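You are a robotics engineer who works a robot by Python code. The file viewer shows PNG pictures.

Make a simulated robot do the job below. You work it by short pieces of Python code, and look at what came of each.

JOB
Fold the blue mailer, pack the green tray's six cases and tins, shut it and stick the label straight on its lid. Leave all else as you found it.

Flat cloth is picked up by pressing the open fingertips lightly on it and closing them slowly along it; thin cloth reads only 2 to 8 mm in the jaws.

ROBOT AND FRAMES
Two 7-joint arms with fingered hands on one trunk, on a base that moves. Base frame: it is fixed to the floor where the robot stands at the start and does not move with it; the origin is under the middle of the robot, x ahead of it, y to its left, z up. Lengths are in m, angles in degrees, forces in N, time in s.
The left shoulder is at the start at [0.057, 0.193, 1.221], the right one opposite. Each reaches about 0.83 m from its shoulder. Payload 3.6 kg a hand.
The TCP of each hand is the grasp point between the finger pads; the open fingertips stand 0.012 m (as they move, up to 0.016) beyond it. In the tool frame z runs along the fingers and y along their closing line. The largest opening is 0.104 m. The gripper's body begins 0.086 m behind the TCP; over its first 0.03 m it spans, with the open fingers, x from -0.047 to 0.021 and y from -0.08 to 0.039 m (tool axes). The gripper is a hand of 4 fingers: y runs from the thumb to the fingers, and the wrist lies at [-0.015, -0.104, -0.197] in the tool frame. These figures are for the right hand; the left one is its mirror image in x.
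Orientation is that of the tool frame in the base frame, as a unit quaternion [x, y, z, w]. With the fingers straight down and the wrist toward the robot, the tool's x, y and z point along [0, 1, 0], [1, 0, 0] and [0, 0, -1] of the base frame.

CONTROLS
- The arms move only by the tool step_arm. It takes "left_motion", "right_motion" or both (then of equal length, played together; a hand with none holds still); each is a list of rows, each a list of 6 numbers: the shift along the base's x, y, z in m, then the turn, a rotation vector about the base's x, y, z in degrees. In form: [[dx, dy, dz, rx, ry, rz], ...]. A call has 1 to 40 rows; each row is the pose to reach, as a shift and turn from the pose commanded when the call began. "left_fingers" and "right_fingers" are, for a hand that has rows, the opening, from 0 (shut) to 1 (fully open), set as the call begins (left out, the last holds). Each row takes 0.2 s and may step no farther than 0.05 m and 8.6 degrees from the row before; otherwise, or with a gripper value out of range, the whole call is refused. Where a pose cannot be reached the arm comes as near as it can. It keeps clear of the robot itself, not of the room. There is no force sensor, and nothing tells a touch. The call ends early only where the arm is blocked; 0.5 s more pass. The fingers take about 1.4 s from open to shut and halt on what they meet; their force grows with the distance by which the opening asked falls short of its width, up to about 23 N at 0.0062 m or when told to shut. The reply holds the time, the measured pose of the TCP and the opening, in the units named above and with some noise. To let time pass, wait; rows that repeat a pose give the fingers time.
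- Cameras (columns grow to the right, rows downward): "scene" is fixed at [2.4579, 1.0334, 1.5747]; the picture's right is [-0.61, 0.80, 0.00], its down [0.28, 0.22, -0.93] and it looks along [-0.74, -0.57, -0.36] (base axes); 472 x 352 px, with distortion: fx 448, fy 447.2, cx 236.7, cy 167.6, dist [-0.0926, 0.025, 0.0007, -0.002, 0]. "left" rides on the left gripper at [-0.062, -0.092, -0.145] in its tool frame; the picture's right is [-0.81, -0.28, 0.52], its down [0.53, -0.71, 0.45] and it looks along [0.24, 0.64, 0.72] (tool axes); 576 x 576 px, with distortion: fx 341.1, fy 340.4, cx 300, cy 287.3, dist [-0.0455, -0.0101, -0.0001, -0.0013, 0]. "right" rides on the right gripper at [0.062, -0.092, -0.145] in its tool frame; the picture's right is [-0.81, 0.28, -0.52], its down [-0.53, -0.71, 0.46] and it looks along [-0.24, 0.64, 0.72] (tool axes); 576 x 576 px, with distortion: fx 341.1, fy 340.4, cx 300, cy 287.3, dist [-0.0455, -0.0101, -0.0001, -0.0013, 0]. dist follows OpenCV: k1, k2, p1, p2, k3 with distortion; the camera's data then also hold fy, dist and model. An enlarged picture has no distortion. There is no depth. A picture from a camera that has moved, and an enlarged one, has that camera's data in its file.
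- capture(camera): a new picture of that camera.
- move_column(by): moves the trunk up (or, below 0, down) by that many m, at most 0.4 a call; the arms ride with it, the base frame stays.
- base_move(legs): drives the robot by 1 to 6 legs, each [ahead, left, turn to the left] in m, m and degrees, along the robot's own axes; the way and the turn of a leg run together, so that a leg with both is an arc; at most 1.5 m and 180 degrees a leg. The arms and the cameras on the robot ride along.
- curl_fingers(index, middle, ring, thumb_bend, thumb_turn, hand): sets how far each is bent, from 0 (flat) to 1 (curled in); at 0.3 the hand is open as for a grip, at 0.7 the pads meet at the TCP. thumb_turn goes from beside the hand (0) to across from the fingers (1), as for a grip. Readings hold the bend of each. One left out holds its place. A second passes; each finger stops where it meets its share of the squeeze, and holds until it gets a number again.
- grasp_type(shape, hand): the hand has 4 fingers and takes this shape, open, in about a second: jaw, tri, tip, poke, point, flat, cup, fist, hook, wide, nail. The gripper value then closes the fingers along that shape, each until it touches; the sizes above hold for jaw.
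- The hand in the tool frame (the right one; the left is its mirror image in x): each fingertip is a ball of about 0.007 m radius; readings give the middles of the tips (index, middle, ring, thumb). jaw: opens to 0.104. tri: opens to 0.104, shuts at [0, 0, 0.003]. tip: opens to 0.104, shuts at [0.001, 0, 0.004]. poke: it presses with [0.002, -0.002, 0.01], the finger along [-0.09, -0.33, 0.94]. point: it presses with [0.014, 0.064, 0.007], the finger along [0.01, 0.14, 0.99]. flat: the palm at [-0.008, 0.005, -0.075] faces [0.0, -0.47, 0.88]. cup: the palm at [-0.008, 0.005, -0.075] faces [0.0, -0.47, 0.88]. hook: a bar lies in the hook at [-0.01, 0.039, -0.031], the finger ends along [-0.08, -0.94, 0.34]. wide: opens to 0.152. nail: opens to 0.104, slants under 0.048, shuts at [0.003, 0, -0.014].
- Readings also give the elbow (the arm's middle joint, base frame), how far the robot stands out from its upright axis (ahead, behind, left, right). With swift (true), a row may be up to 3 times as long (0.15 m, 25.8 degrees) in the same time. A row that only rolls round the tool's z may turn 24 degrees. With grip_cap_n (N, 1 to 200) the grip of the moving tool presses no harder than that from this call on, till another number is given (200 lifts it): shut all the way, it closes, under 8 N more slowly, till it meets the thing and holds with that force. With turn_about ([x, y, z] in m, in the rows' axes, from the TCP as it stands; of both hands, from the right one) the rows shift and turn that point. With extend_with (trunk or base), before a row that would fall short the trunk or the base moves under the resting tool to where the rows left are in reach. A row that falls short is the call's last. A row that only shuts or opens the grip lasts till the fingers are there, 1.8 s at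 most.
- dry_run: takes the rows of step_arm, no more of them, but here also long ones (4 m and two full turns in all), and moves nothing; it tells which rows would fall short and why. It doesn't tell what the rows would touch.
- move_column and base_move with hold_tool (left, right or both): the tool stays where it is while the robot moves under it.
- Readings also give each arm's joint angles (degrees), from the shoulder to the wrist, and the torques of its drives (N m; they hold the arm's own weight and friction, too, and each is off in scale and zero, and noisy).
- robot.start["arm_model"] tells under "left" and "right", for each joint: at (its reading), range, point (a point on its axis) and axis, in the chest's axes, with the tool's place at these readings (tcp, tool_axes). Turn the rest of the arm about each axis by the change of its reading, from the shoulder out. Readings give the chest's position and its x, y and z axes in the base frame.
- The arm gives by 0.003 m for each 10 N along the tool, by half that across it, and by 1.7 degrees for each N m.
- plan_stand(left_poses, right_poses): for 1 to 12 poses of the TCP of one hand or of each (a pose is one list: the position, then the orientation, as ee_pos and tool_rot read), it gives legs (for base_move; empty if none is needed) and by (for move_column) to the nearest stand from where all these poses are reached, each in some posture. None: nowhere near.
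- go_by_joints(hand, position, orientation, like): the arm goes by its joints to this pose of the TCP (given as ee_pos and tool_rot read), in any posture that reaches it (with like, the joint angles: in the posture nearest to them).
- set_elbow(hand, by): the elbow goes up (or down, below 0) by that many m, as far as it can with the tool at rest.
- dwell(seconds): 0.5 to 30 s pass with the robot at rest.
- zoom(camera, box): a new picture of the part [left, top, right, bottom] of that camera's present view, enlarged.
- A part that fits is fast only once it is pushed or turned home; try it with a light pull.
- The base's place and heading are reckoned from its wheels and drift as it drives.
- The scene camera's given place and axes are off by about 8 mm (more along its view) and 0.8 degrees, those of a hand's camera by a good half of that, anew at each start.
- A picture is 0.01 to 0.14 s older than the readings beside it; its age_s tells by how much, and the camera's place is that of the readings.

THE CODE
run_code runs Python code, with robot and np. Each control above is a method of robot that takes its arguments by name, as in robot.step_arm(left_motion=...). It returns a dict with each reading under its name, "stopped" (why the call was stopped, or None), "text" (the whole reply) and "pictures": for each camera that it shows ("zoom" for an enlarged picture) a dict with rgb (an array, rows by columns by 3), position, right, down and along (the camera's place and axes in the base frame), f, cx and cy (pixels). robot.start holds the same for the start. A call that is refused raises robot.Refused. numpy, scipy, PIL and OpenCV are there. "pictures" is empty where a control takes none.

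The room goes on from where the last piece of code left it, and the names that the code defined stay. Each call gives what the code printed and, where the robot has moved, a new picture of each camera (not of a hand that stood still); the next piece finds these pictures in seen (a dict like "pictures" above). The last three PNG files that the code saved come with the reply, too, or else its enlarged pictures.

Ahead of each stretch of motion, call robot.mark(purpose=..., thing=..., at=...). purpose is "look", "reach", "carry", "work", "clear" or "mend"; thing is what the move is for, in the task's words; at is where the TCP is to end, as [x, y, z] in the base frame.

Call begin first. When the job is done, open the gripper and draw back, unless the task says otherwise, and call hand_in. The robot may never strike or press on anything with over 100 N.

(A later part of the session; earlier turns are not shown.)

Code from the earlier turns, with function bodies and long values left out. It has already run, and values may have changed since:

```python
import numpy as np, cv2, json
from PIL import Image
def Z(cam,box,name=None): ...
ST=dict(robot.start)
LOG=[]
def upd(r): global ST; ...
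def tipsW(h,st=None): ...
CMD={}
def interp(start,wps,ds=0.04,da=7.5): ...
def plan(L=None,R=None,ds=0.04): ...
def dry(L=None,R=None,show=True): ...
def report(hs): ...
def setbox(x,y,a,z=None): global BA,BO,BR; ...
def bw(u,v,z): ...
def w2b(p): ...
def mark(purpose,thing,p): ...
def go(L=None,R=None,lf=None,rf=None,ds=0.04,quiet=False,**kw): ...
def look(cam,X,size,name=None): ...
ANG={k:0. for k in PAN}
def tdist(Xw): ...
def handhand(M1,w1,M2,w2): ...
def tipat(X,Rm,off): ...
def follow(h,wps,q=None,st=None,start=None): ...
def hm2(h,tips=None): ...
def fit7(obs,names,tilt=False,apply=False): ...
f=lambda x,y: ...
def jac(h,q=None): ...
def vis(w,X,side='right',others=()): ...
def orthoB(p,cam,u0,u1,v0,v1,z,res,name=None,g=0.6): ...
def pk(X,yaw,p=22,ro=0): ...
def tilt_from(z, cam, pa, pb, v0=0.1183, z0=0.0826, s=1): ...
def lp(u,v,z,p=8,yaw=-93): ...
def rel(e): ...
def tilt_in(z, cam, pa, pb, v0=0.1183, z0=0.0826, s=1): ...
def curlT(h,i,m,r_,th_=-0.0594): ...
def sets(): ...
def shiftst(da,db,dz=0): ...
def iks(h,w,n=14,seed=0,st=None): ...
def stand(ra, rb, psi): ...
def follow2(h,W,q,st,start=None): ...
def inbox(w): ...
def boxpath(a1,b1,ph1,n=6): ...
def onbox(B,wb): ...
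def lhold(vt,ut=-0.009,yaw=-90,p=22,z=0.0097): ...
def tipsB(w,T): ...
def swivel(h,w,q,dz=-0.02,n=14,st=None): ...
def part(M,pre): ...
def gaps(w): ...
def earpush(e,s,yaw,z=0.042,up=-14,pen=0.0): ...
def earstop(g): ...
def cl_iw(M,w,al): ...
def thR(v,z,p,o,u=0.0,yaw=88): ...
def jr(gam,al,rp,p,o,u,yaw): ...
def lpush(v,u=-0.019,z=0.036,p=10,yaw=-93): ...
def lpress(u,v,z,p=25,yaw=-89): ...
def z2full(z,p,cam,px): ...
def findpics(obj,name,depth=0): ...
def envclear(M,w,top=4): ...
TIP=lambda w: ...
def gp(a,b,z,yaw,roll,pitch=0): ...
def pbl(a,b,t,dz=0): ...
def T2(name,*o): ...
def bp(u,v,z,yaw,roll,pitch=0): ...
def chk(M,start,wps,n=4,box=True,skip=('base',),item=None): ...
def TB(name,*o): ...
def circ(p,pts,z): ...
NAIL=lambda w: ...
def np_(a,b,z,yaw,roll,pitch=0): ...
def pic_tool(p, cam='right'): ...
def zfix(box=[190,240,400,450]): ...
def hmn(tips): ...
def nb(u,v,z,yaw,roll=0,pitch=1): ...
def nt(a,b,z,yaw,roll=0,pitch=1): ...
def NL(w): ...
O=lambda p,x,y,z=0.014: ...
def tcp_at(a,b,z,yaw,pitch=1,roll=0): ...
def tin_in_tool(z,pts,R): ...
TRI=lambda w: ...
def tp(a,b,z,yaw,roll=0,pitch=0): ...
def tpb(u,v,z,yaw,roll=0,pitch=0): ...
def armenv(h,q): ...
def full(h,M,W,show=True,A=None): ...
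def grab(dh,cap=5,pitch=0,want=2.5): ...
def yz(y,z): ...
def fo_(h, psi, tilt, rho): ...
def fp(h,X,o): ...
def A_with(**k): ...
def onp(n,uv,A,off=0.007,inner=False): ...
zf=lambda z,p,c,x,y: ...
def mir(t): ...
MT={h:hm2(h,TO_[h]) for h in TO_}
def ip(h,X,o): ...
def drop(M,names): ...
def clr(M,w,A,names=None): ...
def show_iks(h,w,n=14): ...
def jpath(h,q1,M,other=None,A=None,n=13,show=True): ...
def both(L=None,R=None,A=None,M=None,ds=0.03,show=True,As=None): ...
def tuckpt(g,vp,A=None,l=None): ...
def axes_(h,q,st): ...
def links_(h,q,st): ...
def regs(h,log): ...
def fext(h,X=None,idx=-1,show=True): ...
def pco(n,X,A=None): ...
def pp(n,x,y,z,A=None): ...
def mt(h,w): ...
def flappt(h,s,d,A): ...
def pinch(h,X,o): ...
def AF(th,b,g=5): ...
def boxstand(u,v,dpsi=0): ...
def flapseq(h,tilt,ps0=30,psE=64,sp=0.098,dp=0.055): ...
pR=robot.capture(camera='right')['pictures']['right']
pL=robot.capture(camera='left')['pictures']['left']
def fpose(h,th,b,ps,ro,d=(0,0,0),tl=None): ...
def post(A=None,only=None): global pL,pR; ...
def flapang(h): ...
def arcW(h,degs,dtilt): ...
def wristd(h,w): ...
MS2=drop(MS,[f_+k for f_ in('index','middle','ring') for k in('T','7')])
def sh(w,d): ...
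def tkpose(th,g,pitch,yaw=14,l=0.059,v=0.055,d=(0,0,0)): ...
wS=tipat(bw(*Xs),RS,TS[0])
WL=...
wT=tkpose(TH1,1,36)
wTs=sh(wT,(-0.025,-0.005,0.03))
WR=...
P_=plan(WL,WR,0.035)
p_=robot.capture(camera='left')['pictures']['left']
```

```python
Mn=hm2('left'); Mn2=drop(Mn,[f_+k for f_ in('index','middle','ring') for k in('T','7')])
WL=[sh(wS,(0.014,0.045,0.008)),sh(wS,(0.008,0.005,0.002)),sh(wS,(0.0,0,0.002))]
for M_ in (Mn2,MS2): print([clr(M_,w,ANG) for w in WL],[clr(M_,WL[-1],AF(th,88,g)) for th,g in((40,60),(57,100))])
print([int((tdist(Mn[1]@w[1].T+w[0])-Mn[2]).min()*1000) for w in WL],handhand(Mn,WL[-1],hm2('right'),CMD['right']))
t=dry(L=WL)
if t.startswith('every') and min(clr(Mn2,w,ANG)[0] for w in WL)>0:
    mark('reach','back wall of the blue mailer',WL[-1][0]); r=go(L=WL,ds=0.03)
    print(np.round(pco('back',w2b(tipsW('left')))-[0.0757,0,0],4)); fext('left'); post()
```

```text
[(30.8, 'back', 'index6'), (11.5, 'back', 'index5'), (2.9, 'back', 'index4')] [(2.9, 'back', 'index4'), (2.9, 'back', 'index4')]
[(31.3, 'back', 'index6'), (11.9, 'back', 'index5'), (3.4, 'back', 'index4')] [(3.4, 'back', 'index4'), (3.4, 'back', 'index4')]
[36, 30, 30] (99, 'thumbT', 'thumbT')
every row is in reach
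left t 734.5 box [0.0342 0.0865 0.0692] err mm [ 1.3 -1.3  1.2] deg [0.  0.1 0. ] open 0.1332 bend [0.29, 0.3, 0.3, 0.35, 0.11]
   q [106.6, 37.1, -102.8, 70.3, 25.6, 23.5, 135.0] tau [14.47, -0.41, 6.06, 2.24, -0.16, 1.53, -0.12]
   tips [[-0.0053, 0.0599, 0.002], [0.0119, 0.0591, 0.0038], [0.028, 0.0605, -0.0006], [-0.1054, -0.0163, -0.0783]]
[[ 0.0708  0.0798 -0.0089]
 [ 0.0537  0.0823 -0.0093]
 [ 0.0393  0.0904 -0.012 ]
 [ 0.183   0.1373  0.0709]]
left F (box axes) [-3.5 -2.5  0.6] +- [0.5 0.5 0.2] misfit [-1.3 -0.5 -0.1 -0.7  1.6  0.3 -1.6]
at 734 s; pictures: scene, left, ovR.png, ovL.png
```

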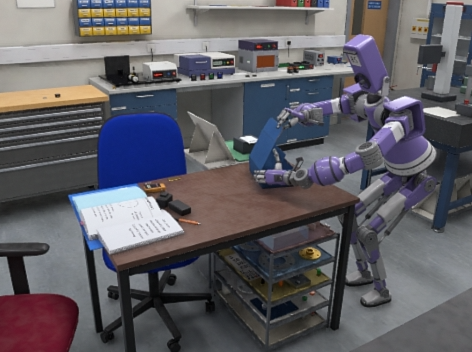

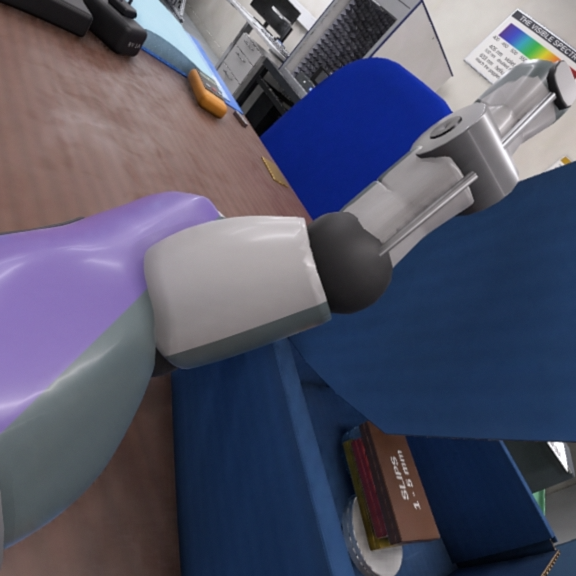

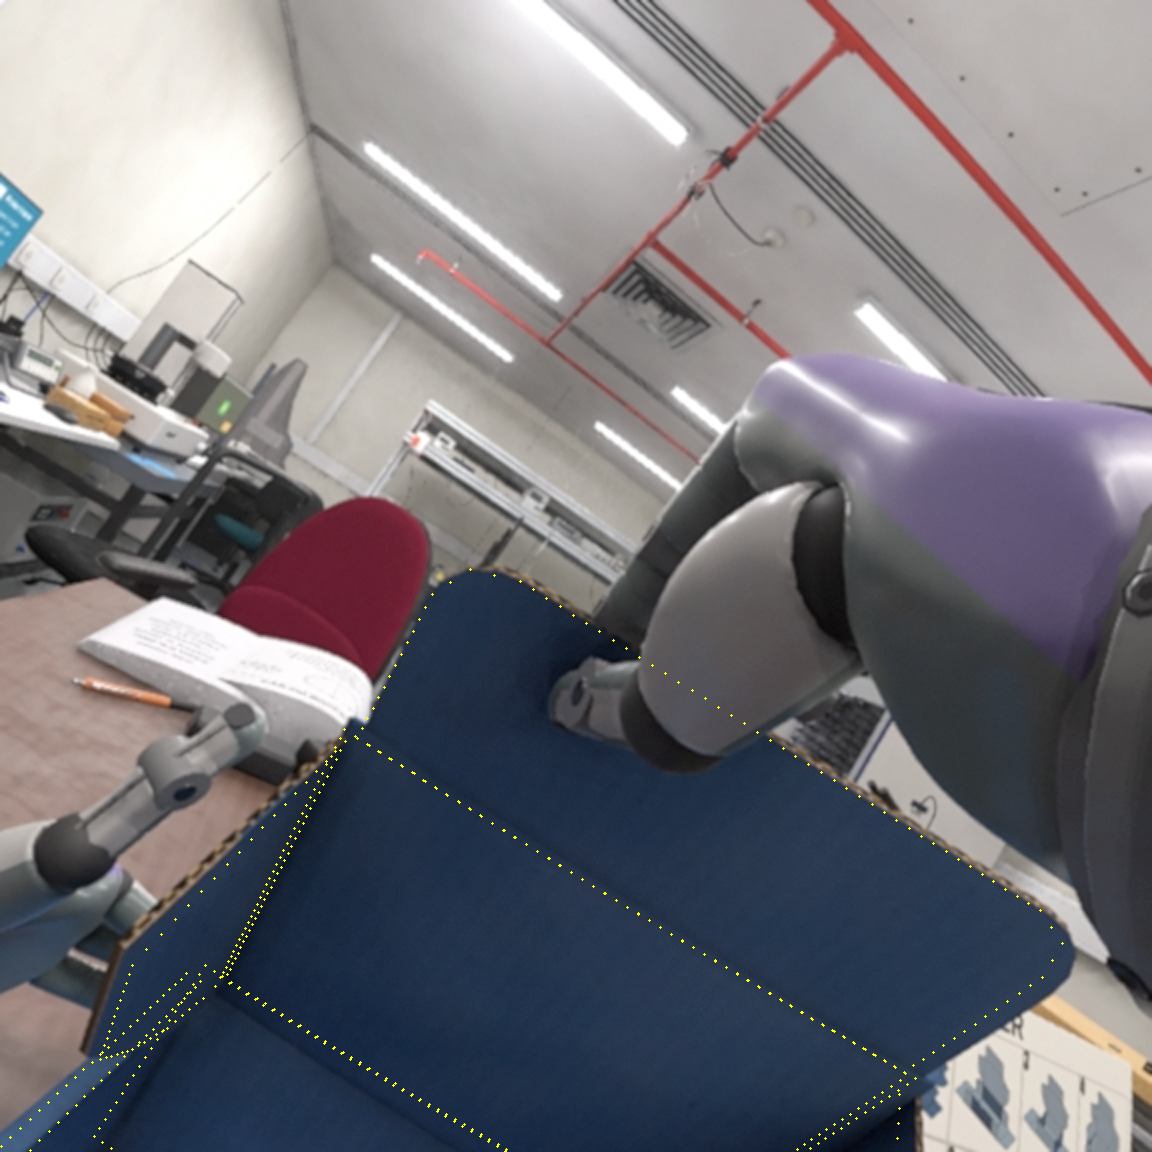

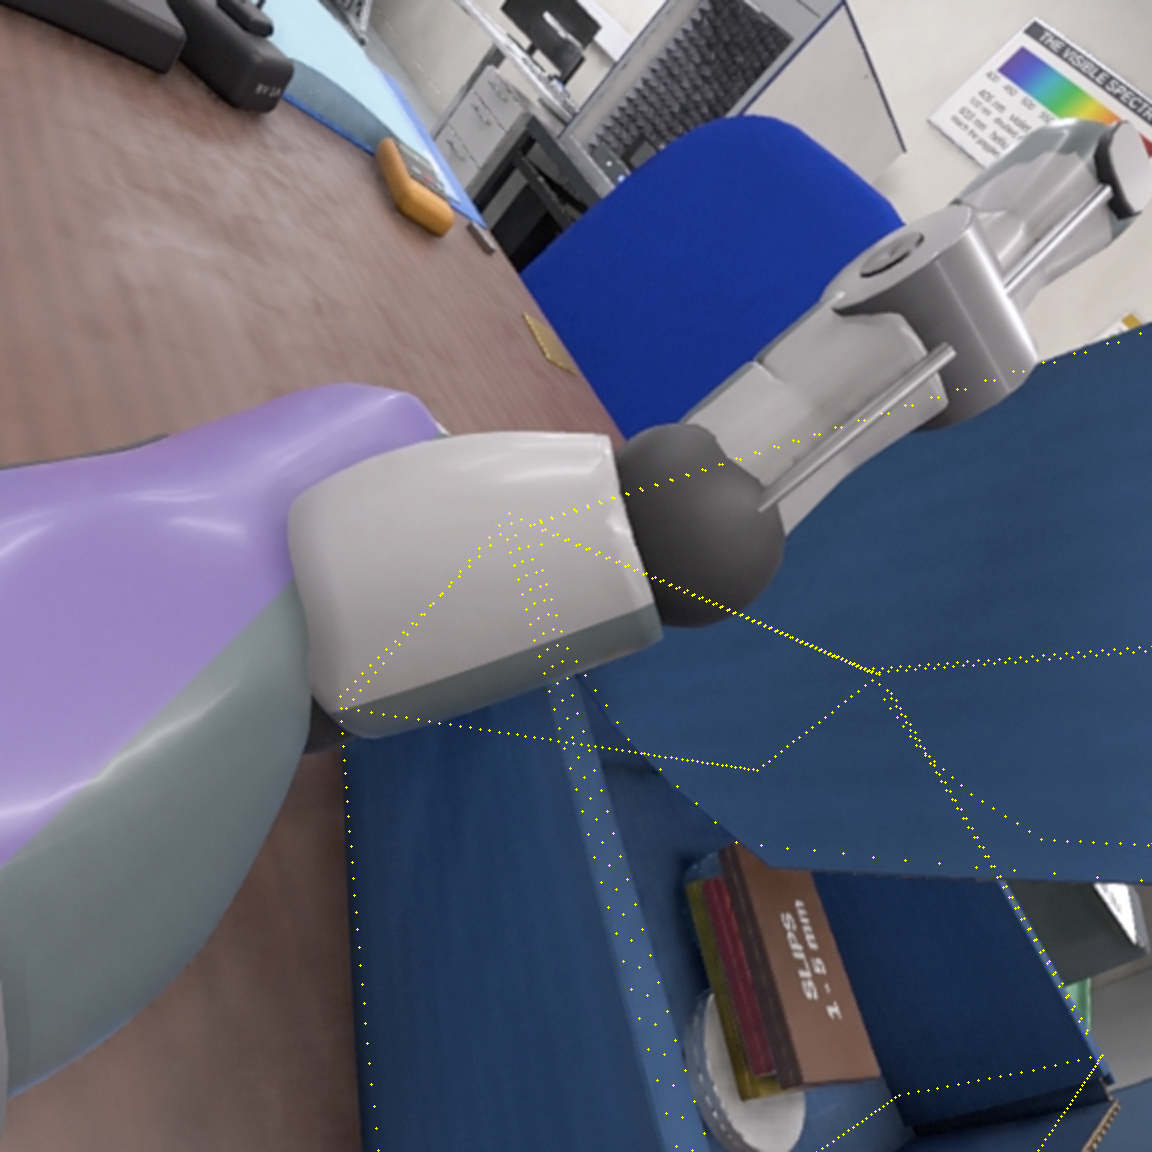

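```python
PT_=np.array(ST['right_fingertips'])[[0,3]].mean(0); print(PT_)
def tk2(th,g,pitch,pre=0,yaw=14,l=0.0594,v=0.055):
    A=AF(th,88,g); X=pp('tuck',0.3065+l,v,0.0015,A); H_=pp('lid',0.157,v,0.0015,A); e=(H_-X)/np.linalg.norm(H_-X)
    return tipat(bw(*(X+e*pre)),fo_('right',90-yaw,pitch,90),PT_)
sq=[(31,4,30,0),(33,9,23,0.001),(35,15,16,0.002),(36.5,22,9,0.003),(37.5,31,5,0.003),(38,40,4,0.003)]
WR=[tk2(*s_) for s_ in sq]; Mr=hm2('right'); Mr2=drop(Mr,('indexT','index7','thumbT','thumb6'))
print([clr(Mr2,w,AF(s_[0],88,s_[1]))[0] for w,s_ in zip(WR,sq)],[handhand(hm2('left'),CMD['left'],Mr,w)[0] for w in WR],[armenv('right',q)[0] for q,_,_ in follow('right',WR)])
t=dry(R=WR)
if t.startswith('every'):
    mark('work','tuck flap of the blue mailer',WR[-1][0]); r=go(R=WR)
    fext('right',np.array(ST['right_ee_pos'])); fext('left'); post(AF(38,88,40))
```

```text
[ 0.0011 -0.0032  0.0023]
[6.7, 6.4, 6.4, 6.4, 6.6, 6.6] [106, 106, 107, 107, 109, 110] [190, 170, 139, 103, 78, 65]
every row is in reach
right t 736.2 box [-0.0678  0.0528  0.2182] err mm [-2.9 -0.6  4.4] deg [ 0.3 -0.5  0.1] open 0.0013 bend [0.7, 1.0, 1.0, 0.67, 1.0]
   q [84.1, 34.7, -87.1, 117.6, -74.2, -74.9, 103.7] tau [10.07, 1.09, 3.92, 0.7, 0.89, 0.37, -0.07]
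   tips [[0.0014, 0.0035, 0.0041], [-0.0096, -0.0019, -0.0575], [-0.0255, -0.0042, -0.0657], [-0.0001, -0.0072, 0.0005]]
right F (box axes) [ 6.3  2.8 -6.7] +- [0.5 0.4 0.2] misfit [ 0.6  0.4  0.2  1.5  0.8  0.1 -0.4]
left F (box axes) [-2.2 -2.  -1.3] +- [0.5 0.5 0.2] misfit [-1.1  0.4 -0.1  1.8  1.9 -0.2 -0.4]
at 736 s; pictures: scene, right, ovR.png, ovL.png
```

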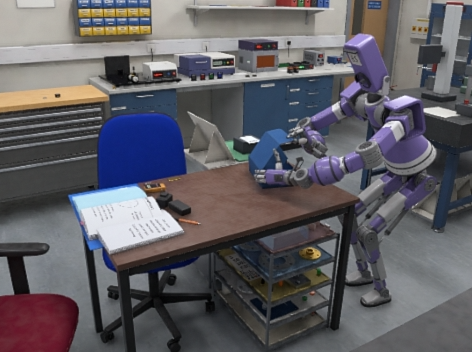

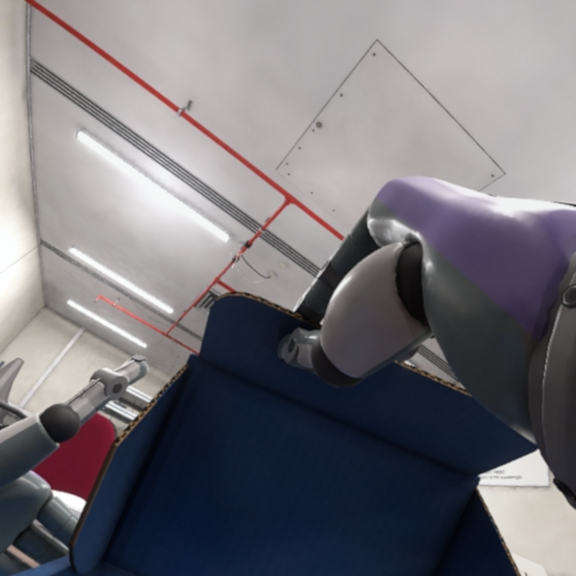

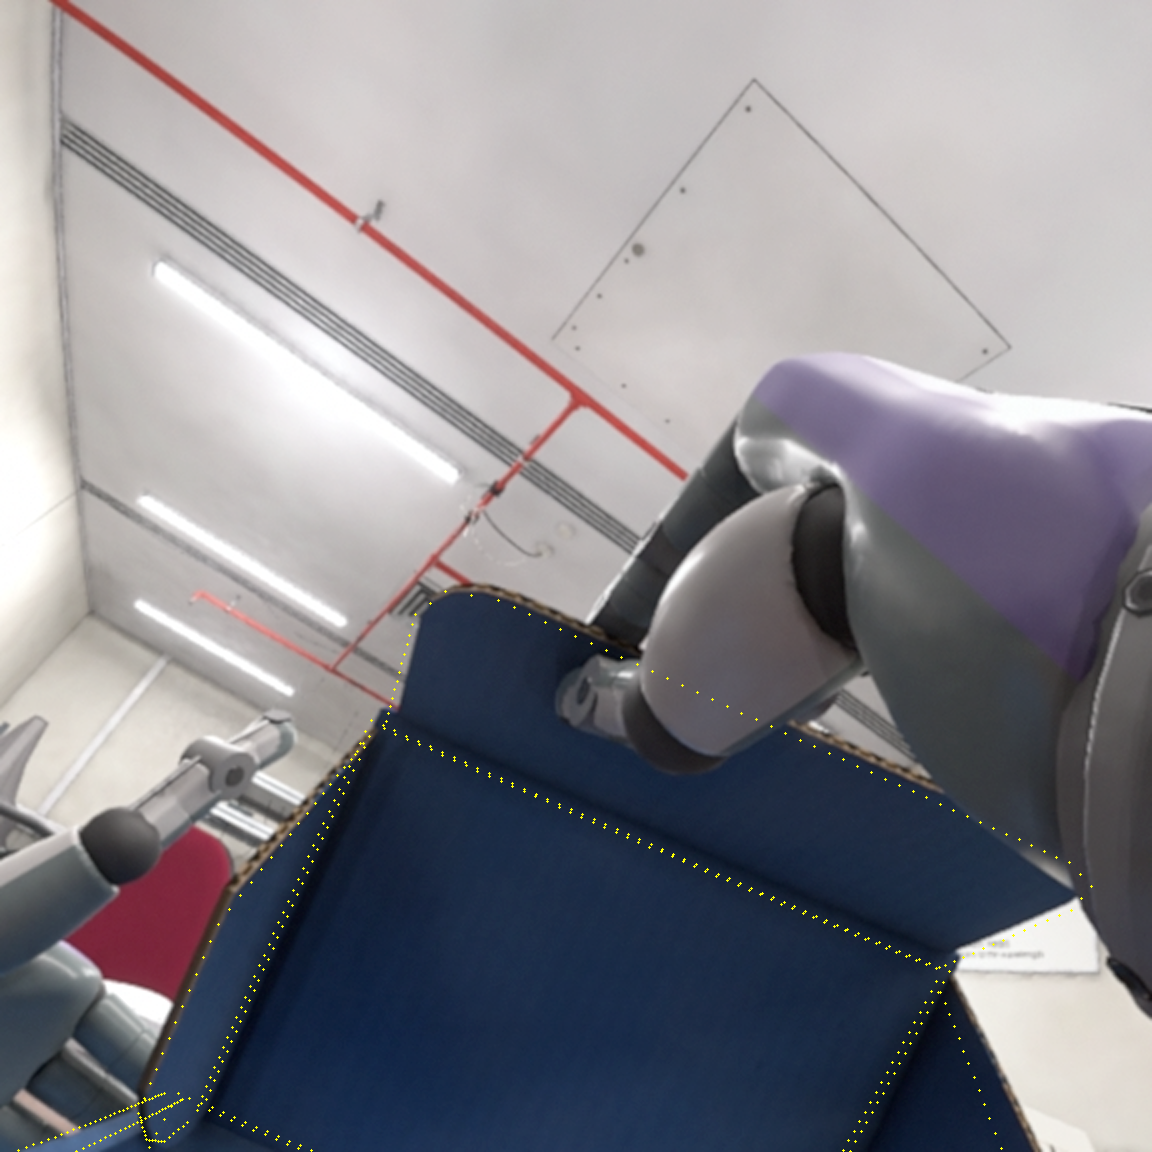

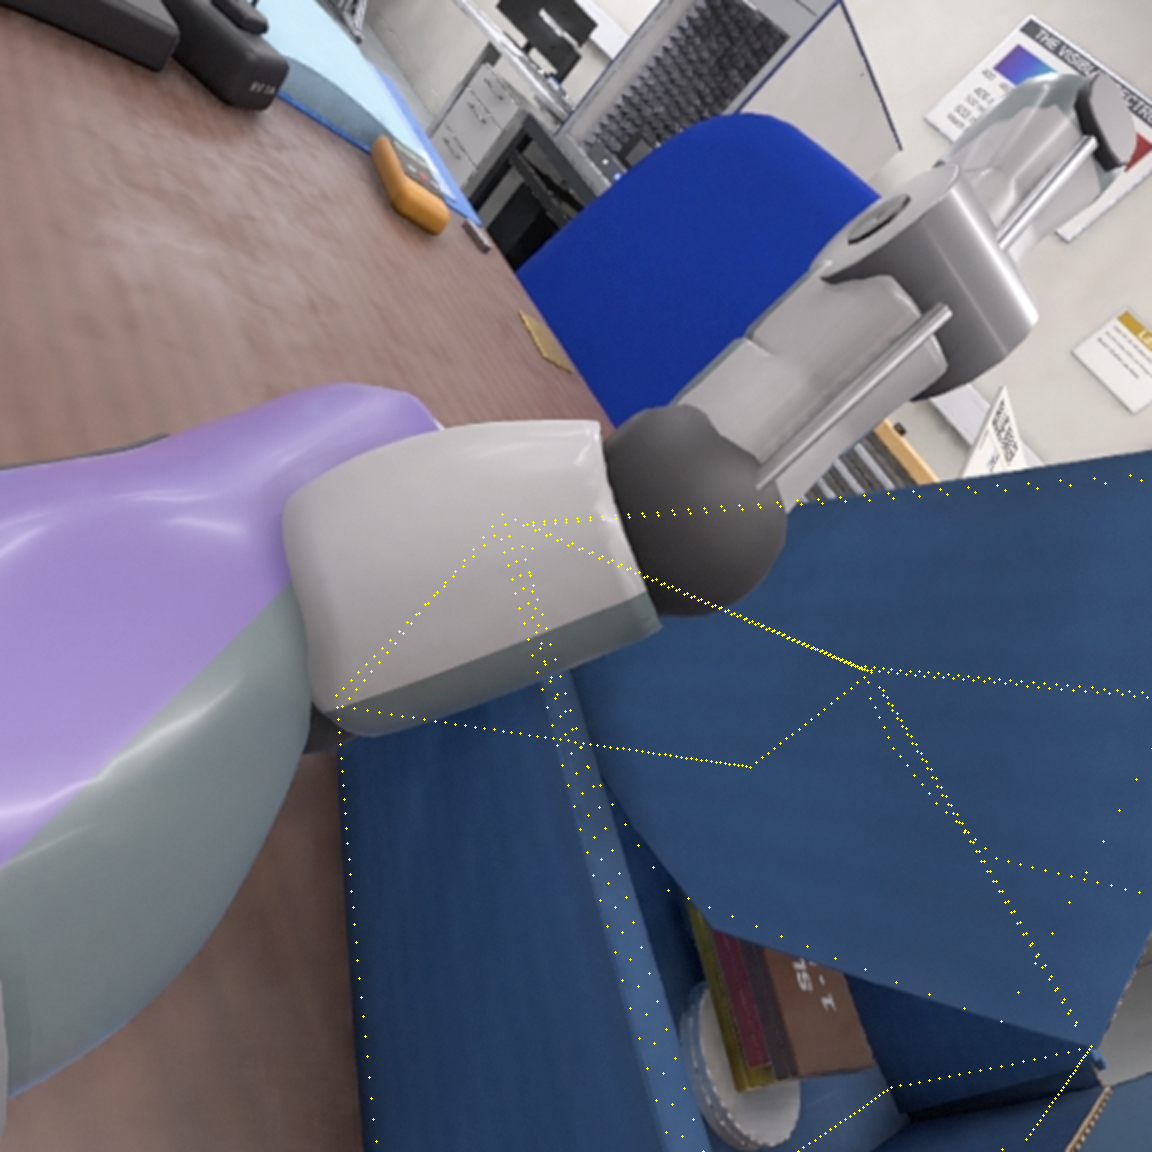

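```python
sq=[(38,50,3,0.003),(37.5,59,2,0.003),(37,68,1.5,0.003),(37,76,1,0.003)]
WR=[tk2(*s_) for s_ in sq]
print([clr(Mr2,w,AF(s_[0],88,s_[1])) for w,s_ in zip(WR,sq)],[armenv('right',q) for q,_,_ in follow('right',WR)],[int((tdist(Mr[1]@w[1].T+w[0])-Mr[2]).min()*1000) for w in WR])
t=dry(R=WR)
if t.startswith('every') and min(armenv('right',q)[0] for q,_,_ in follow('right',WR))>8:
    mark('work','tuck flap of the blue mailer',WR[-1][0]); r=go(R=WR)
    fext('right',np.array(ST['right_ee_pos'])); fext('left'); post(AF(37,88,76))
```

```text
[(7.5, 'tuck', 'ring5'), (8.7, 'tuck', 'ring5'), (9.2, 'tuck', 'thumb5'), (7.3, 'tuck', 'thumb5')] [(51, 'table', 'arm9'), (39, 'table', 'arm9'), (29, 'table', 'arm9'), (19, 'table', 'arm9')] [56, 45, 35, 25]
every row is in reach
right t 737.5 box [-0.062   0.0533  0.1839] err mm [-2.6 -0.1  3.8] deg [ 0.4 -1.  -0. ] open 0.0008 bend [0.71, 1.0, 1.0, 0.67, 1.0]
   q [81.1, 32.4, -88.7, 108.6, -83.1, -76.5, 112.1] tau [9.63, 1.27, 3.6, 0.92, 1.15, 0.54, -0.12]
   tips [[0.0023, 0.0019, 0.0029], [-0.0096, -0.0019, -0.0575], [-0.0255, -0.0042, -0.0657], [-0.0008, -0.0099, 0.0019]]
right F (box axes) [ 6.   2.2 -8. ] +- [0.5 0.3 0.2] misfit [ 0.6  0.5 -0.2  0.2  0.1  0.   0.3]
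left F (box axes) [-4.9 -1.7 -3.5] +- [0.5 0.5 0.2] misfit [-1.2  0.5  0.2  1.7  1.8 -0.3 -0.7]
at 737 s; pictures: scene, right, ovR.png, ovL.png
```

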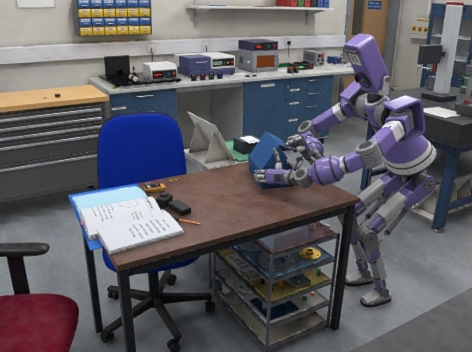

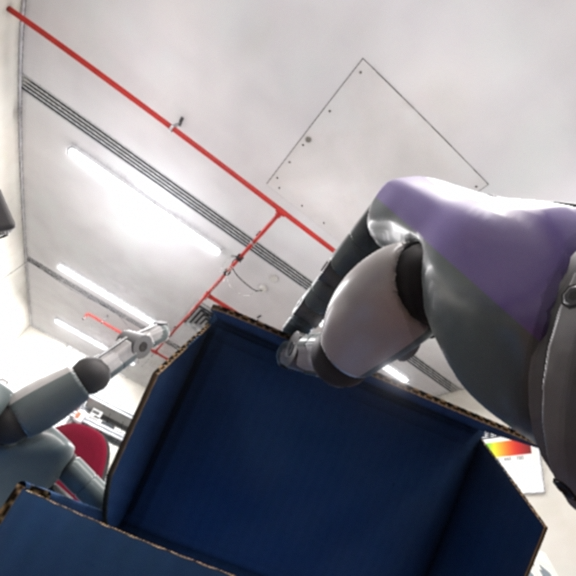

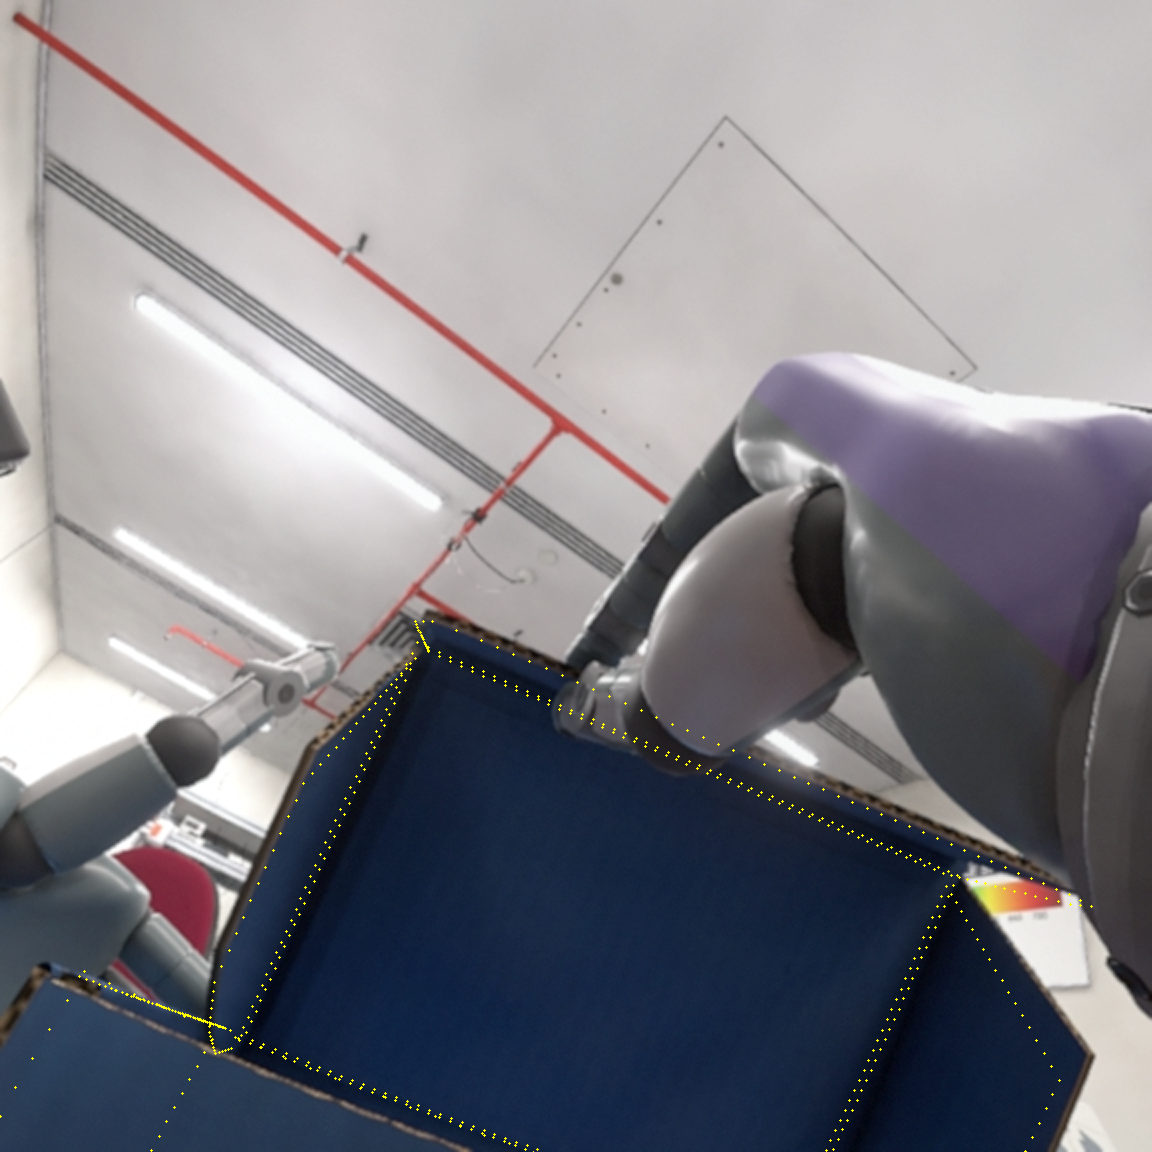

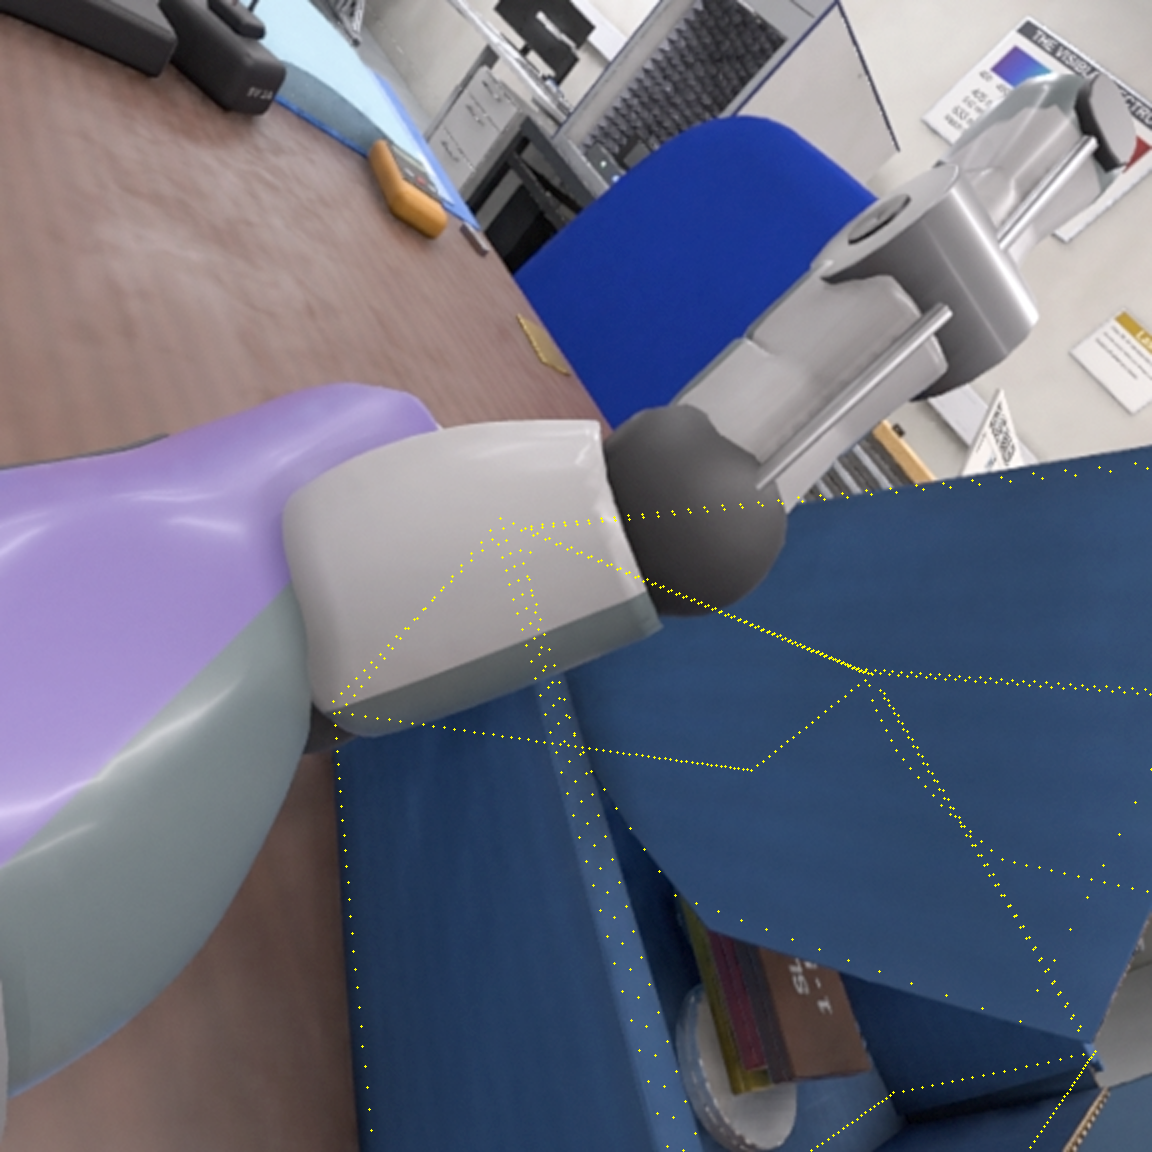

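```python
ANG.update(AF(37,87,73))
obs=[(pR,'right','lid',(0.3065,-0.1075,0.003),f(964,876)),
(pR,'right','dfL',(0.275,0.1794),f(310,746)),
(pR,'right','dfL',(0.222,0.1794),f(213,958)),
(pR,'right','dfR',(0.275,-0.1794),f(1091,1056)),
(pR,'right','front',(-0.1577,0.1153),f(42,970)),
(pR,'right','lid',(0.157,0.1075,0.003),f(232,1040)),
(pR,'right','tuck',(0.374,0.099),f(430,616)),
(pL,'left','front',(-0.1577,-0.1153),f(1108,1090)),
(pL,'left','dfL',(0.222,0.1794,0),f(708,926)),
(pL,'left','dfL',(0.275,0.1794,0),f(1090,1046)),
]
x=fit7(obs,['lid','tuck','dfL','dfR'],apply=False)
look('scene',bw(0.0,0.0,0.12),80,'sc.png'); Z('right',[400,400,576,576],'zr.png')
```

```text
{'lid': 40.3, 'tuck': 83.0, 'dfL': 88.7, 'dfR': 84.5} pose [-8.9  0.8 -0.8] res [-1, -8, 0, 1, 2, -2, 0, 0, 6, -5, 3, -1, -4, -1, 2, -1, -3, 0, 0, 1]
at 737 s; pictures: sc.png, zr.png
```

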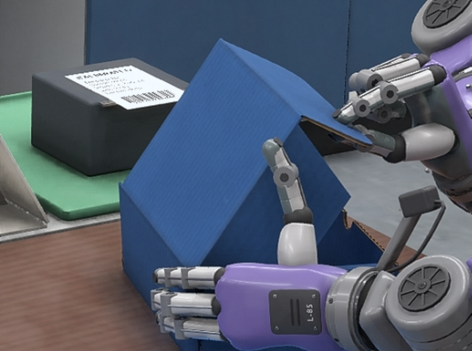

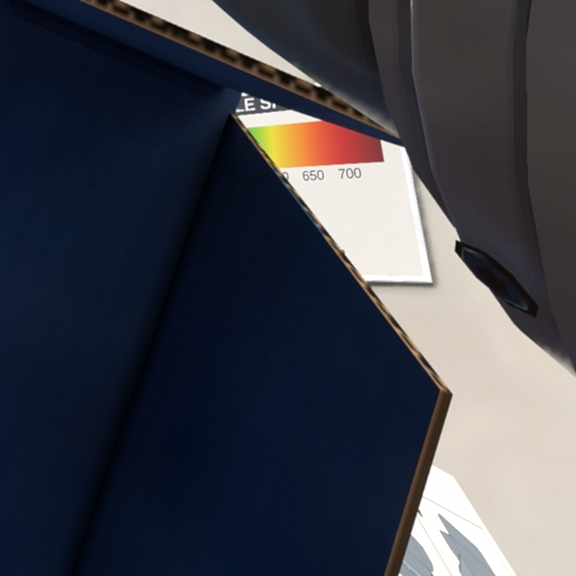

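```python
x=fit7(obs,['lid','tuck','dfL','dfR','back'],apply=False)
ANG.update(AF(35.5,87,79)); setbox(*bw(-0.005,0,0)[:2],BA)
print(np.round(w2b(CMD['right'][0]),4),np.round(pco('tuck',w2b(tipsW('right'))[[0,3]])-[0.3065,0,0],4))
Arest=AF(29.5,86,46); print('rest tip',np.round(pp('tuck',0.383,0,0.0015,Arest),3),'pinch pt',np.round(pp('tuck',0.3065+0.059,0,0.0015,Arest),3))
RT_=lambda p_,yaw=14: fo_('right',90-yaw,p_,90)
v_=0.056
W1=[(bw(-0.055,v_,0.184),RT_(1)),(bw(-0.054,v_,0.195),RT_(3)),(bw(-0.052,v_,0.208),RT_(6)),(bw(-0.052,v_,0.220),RT_(10)),(bw(-0.07,v_,0.227),RT_(14)),(bw(-0.088,v_,0.24),RT_(20))]
W2=[(bw(-0.082,v_,0.268),RT_(38)),(bw(-0.055,v_,0.268),RT_(58)),(bw(-0.036,v_,0.25),RT_(70))]
Mo_=mt('right',0.028)
for w,A in zip(W1+W2,[AF(35,87,74),AF(33,87,65),AF(31,86,55)]+[Arest]*6): print(np.round(w2b(w[0]),3),clr(Mo_,w,A),handhand(hm2('left'),CMD['left'],Mo_,w)[0])
print(min(clr(Mo_,p,Arest)[0] for p in interp(W1[3],W1[4:]+W2[:2],0.005)))
t=dry(R=W1+W2)
```

```text
{'lid': 42.7, 'tuck': 82.7, 'dfL': 88.0, 'dfR': 83.2, 'back': 81.0} pose [-11.5   0.4  -0.2] res [-3, -7, 0, 1, 2, -2, 0, 1, 6, -5, 2, -1, -1, -1, 4, 0, -4, 0, 0, 0]
[-0.0544  0.0534  0.1801] [[ 0.0555  0.0562 -0.0038]
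 [ 0.0605  0.053   0.0069]]
rest tip [-0.063  0.     0.232] pinch pt [-0.046  0.     0.227]
[-0.055  0.056  0.184] (3.6, 'tuck', 'ring6') 106
[-0.054  0.056  0.195] (1.0, 'tuck', 'ring6') 106
[-0.052  0.056  0.208] (0.7, 'tuck', 'middle6') 106
[-0.052  0.056  0.22 ] (4.2, 'tuck', 'indexT') 108
[-0.07   0.056  0.227] (6.4, 'tuck', 'indexT') 123
[-0.088  0.056  0.24 ] (22.5, 'tuck', 'indexT') 140
[-0.082  0.056  0.268] (27.2, 'tuck', 'thumbT') 144
[-0.055  0.056  0.268] (15.6, 'tuck', 'thumbT') 122
[-0.036  0.056  0.25 ] (1.3, 'tuck', 'thumbT') 99
4.7
every row is in reach
at 737 s; pictures: scene
```

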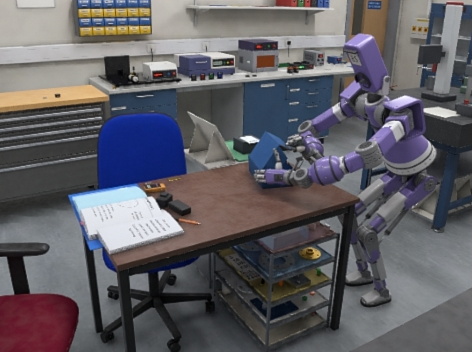

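```python
mark('clear','tuck flap of the blue mailer',W2[0][0]); r=go(R=W1+W2[:1],rf=0.27)
fext('left'); ANG.update(Arest); post()
```

```text
right t 740.7 box [-0.0817  0.0557  0.2667] err mm [ 0.3 -0.3 -1.3] deg [ 0.  -0.3  0. ] open 0.0309 bend [0.58, 0.93, 0.95, 0.58, 1.0]
   q [98.1, 33.2, -70.6, 139.1, -9.8, -87.5, 71.0] tau [13.12, 0.78, 6.07, 1.81, -1.1, 0.41, 0.05]
   tips [[0.0004, 0.0221, 0.0038], [-0.0083, -0.0045, -0.0483], [-0.0253, -0.0072, -0.0559], [0.0008, -0.0223, 0.0037]]
left F (box axes) [ 1.2 -1.  -0.3] +- [0.5 0.5 0.2] misfit [ 1.1 -0.3 -1.7 -0.2  0.4  0.2  0.5]
at 741 s; pictures: scene, right, ovR.png, ovL.png
```

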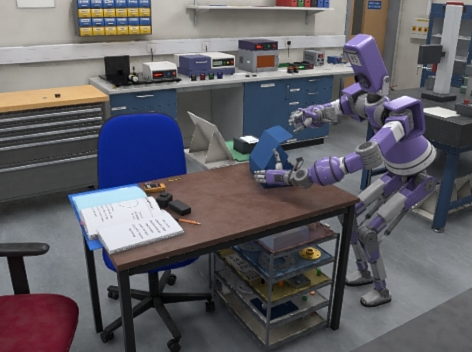

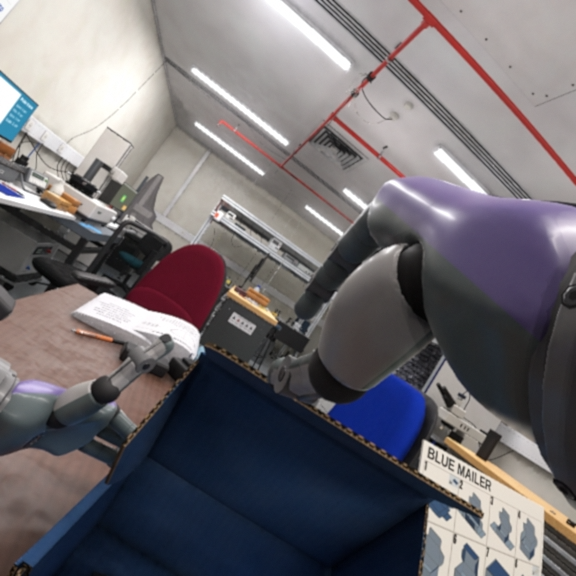

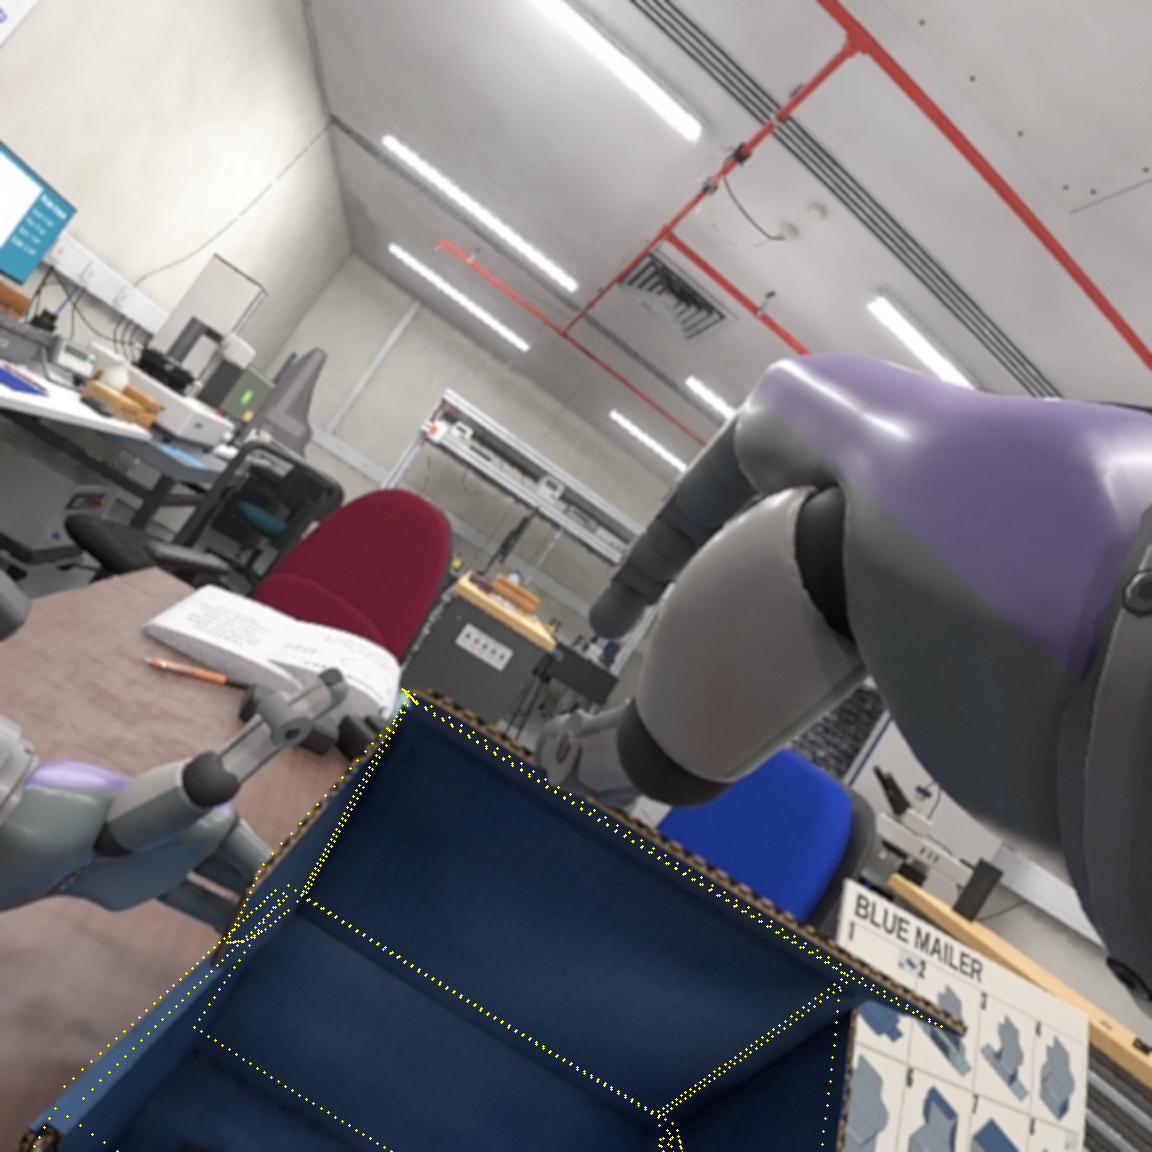

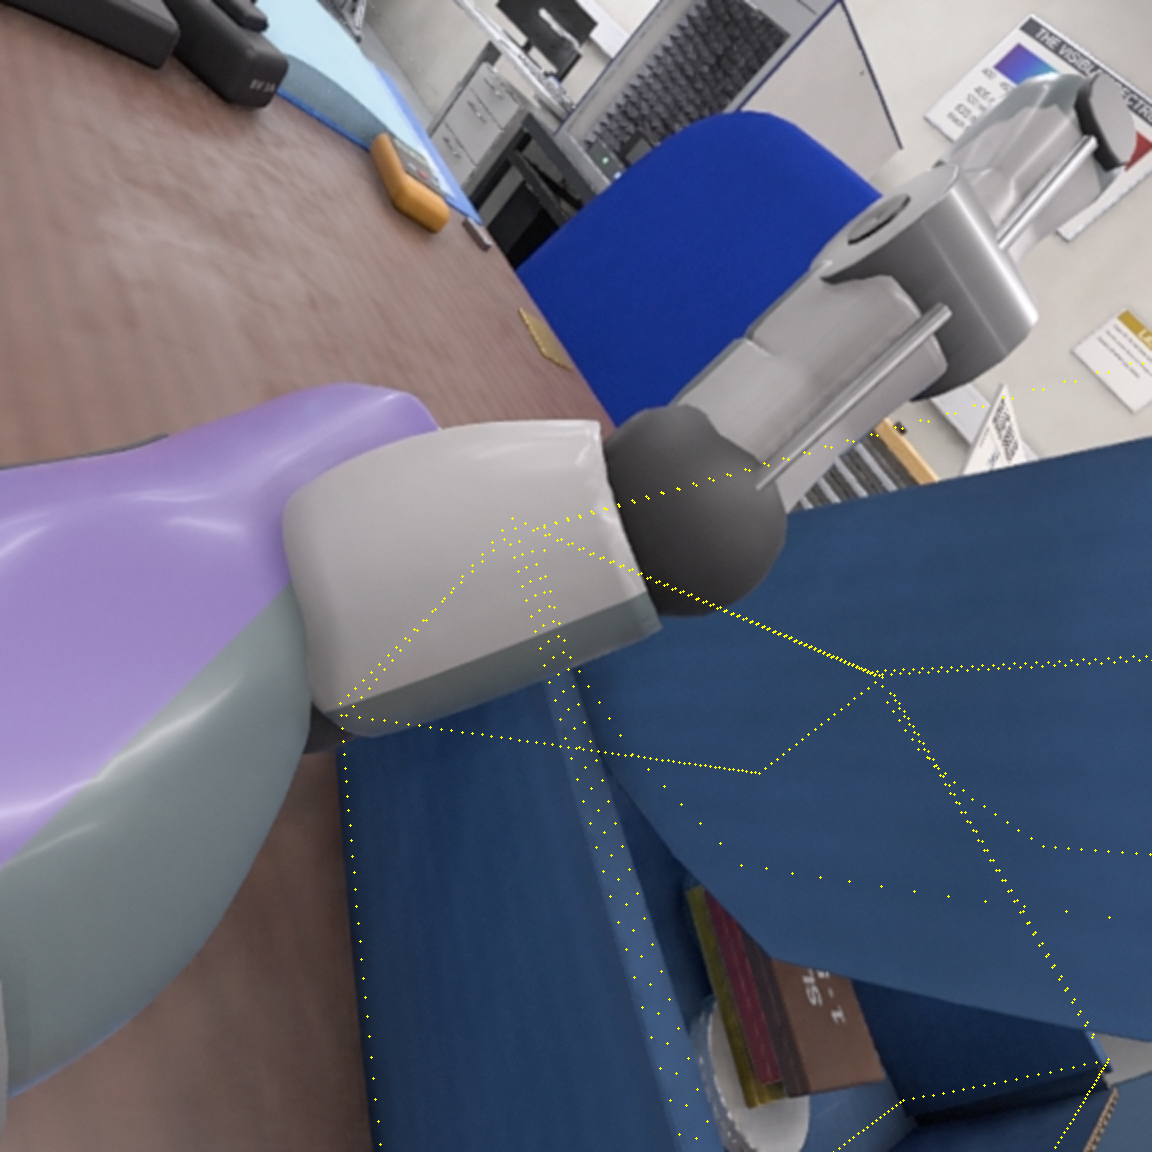

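```python
obs=[(pR,'right','lid',(0.3065,-0.1075,0.003),f(858,1002)),
(pR,'right','dfL',(0.222,0.1794),f(213,965)),
(pR,'right','dfL',(0.275,0.1794),f(249,893)),
(pR,'right','front',(-0.1577,0.1153),f(25,1137)),
(pR,'right','lid',(0.157,0.1075,0.003),f(295,918)),
(pR,'right','tuck',(0.376,0.097),f(418,691)),
(pR,'right','tuck',(0.376,-0.097),f(964,1028)),
(pL,'left','front',(-0.1577,-0.1153),f(1115,1094)),
(pL,'left','dfL',(0.222,0.1794,0),f(773,958)),
(pL,'left','base',(-0.074,-0.110,0.003),f(915,1120)),
]
x=fit7(obs,['lid','tuck','dfL'],apply=True); print(ANG['lid']+ANG['back']-90); post()
print(np.round(pco('back',w2b(tipsW('left')))-[0.0757,0,0],4))
```

```text
{'lid': 37.0, 'tuck': 40.6, 'dfL': 89.4} pose [-10.9  -0.1   0.9] res [2, -3, 0, 2, 0, 0, 0, 3, -3, -7, -1, -1, 0, 1, 5, -3, -1, -1, -1, 3]
table [0.22   0.2432 0.    ] -14.4
30.56838366728732
[[ 0.0689  0.0769 -0.0257]
 [ 0.0548  0.0785 -0.0245]
 [ 0.0404  0.0866 -0.0274]
 [ 0.1854  0.1383  0.0521]]
at 741 s; pictures: ovR.png, ovL.png
```

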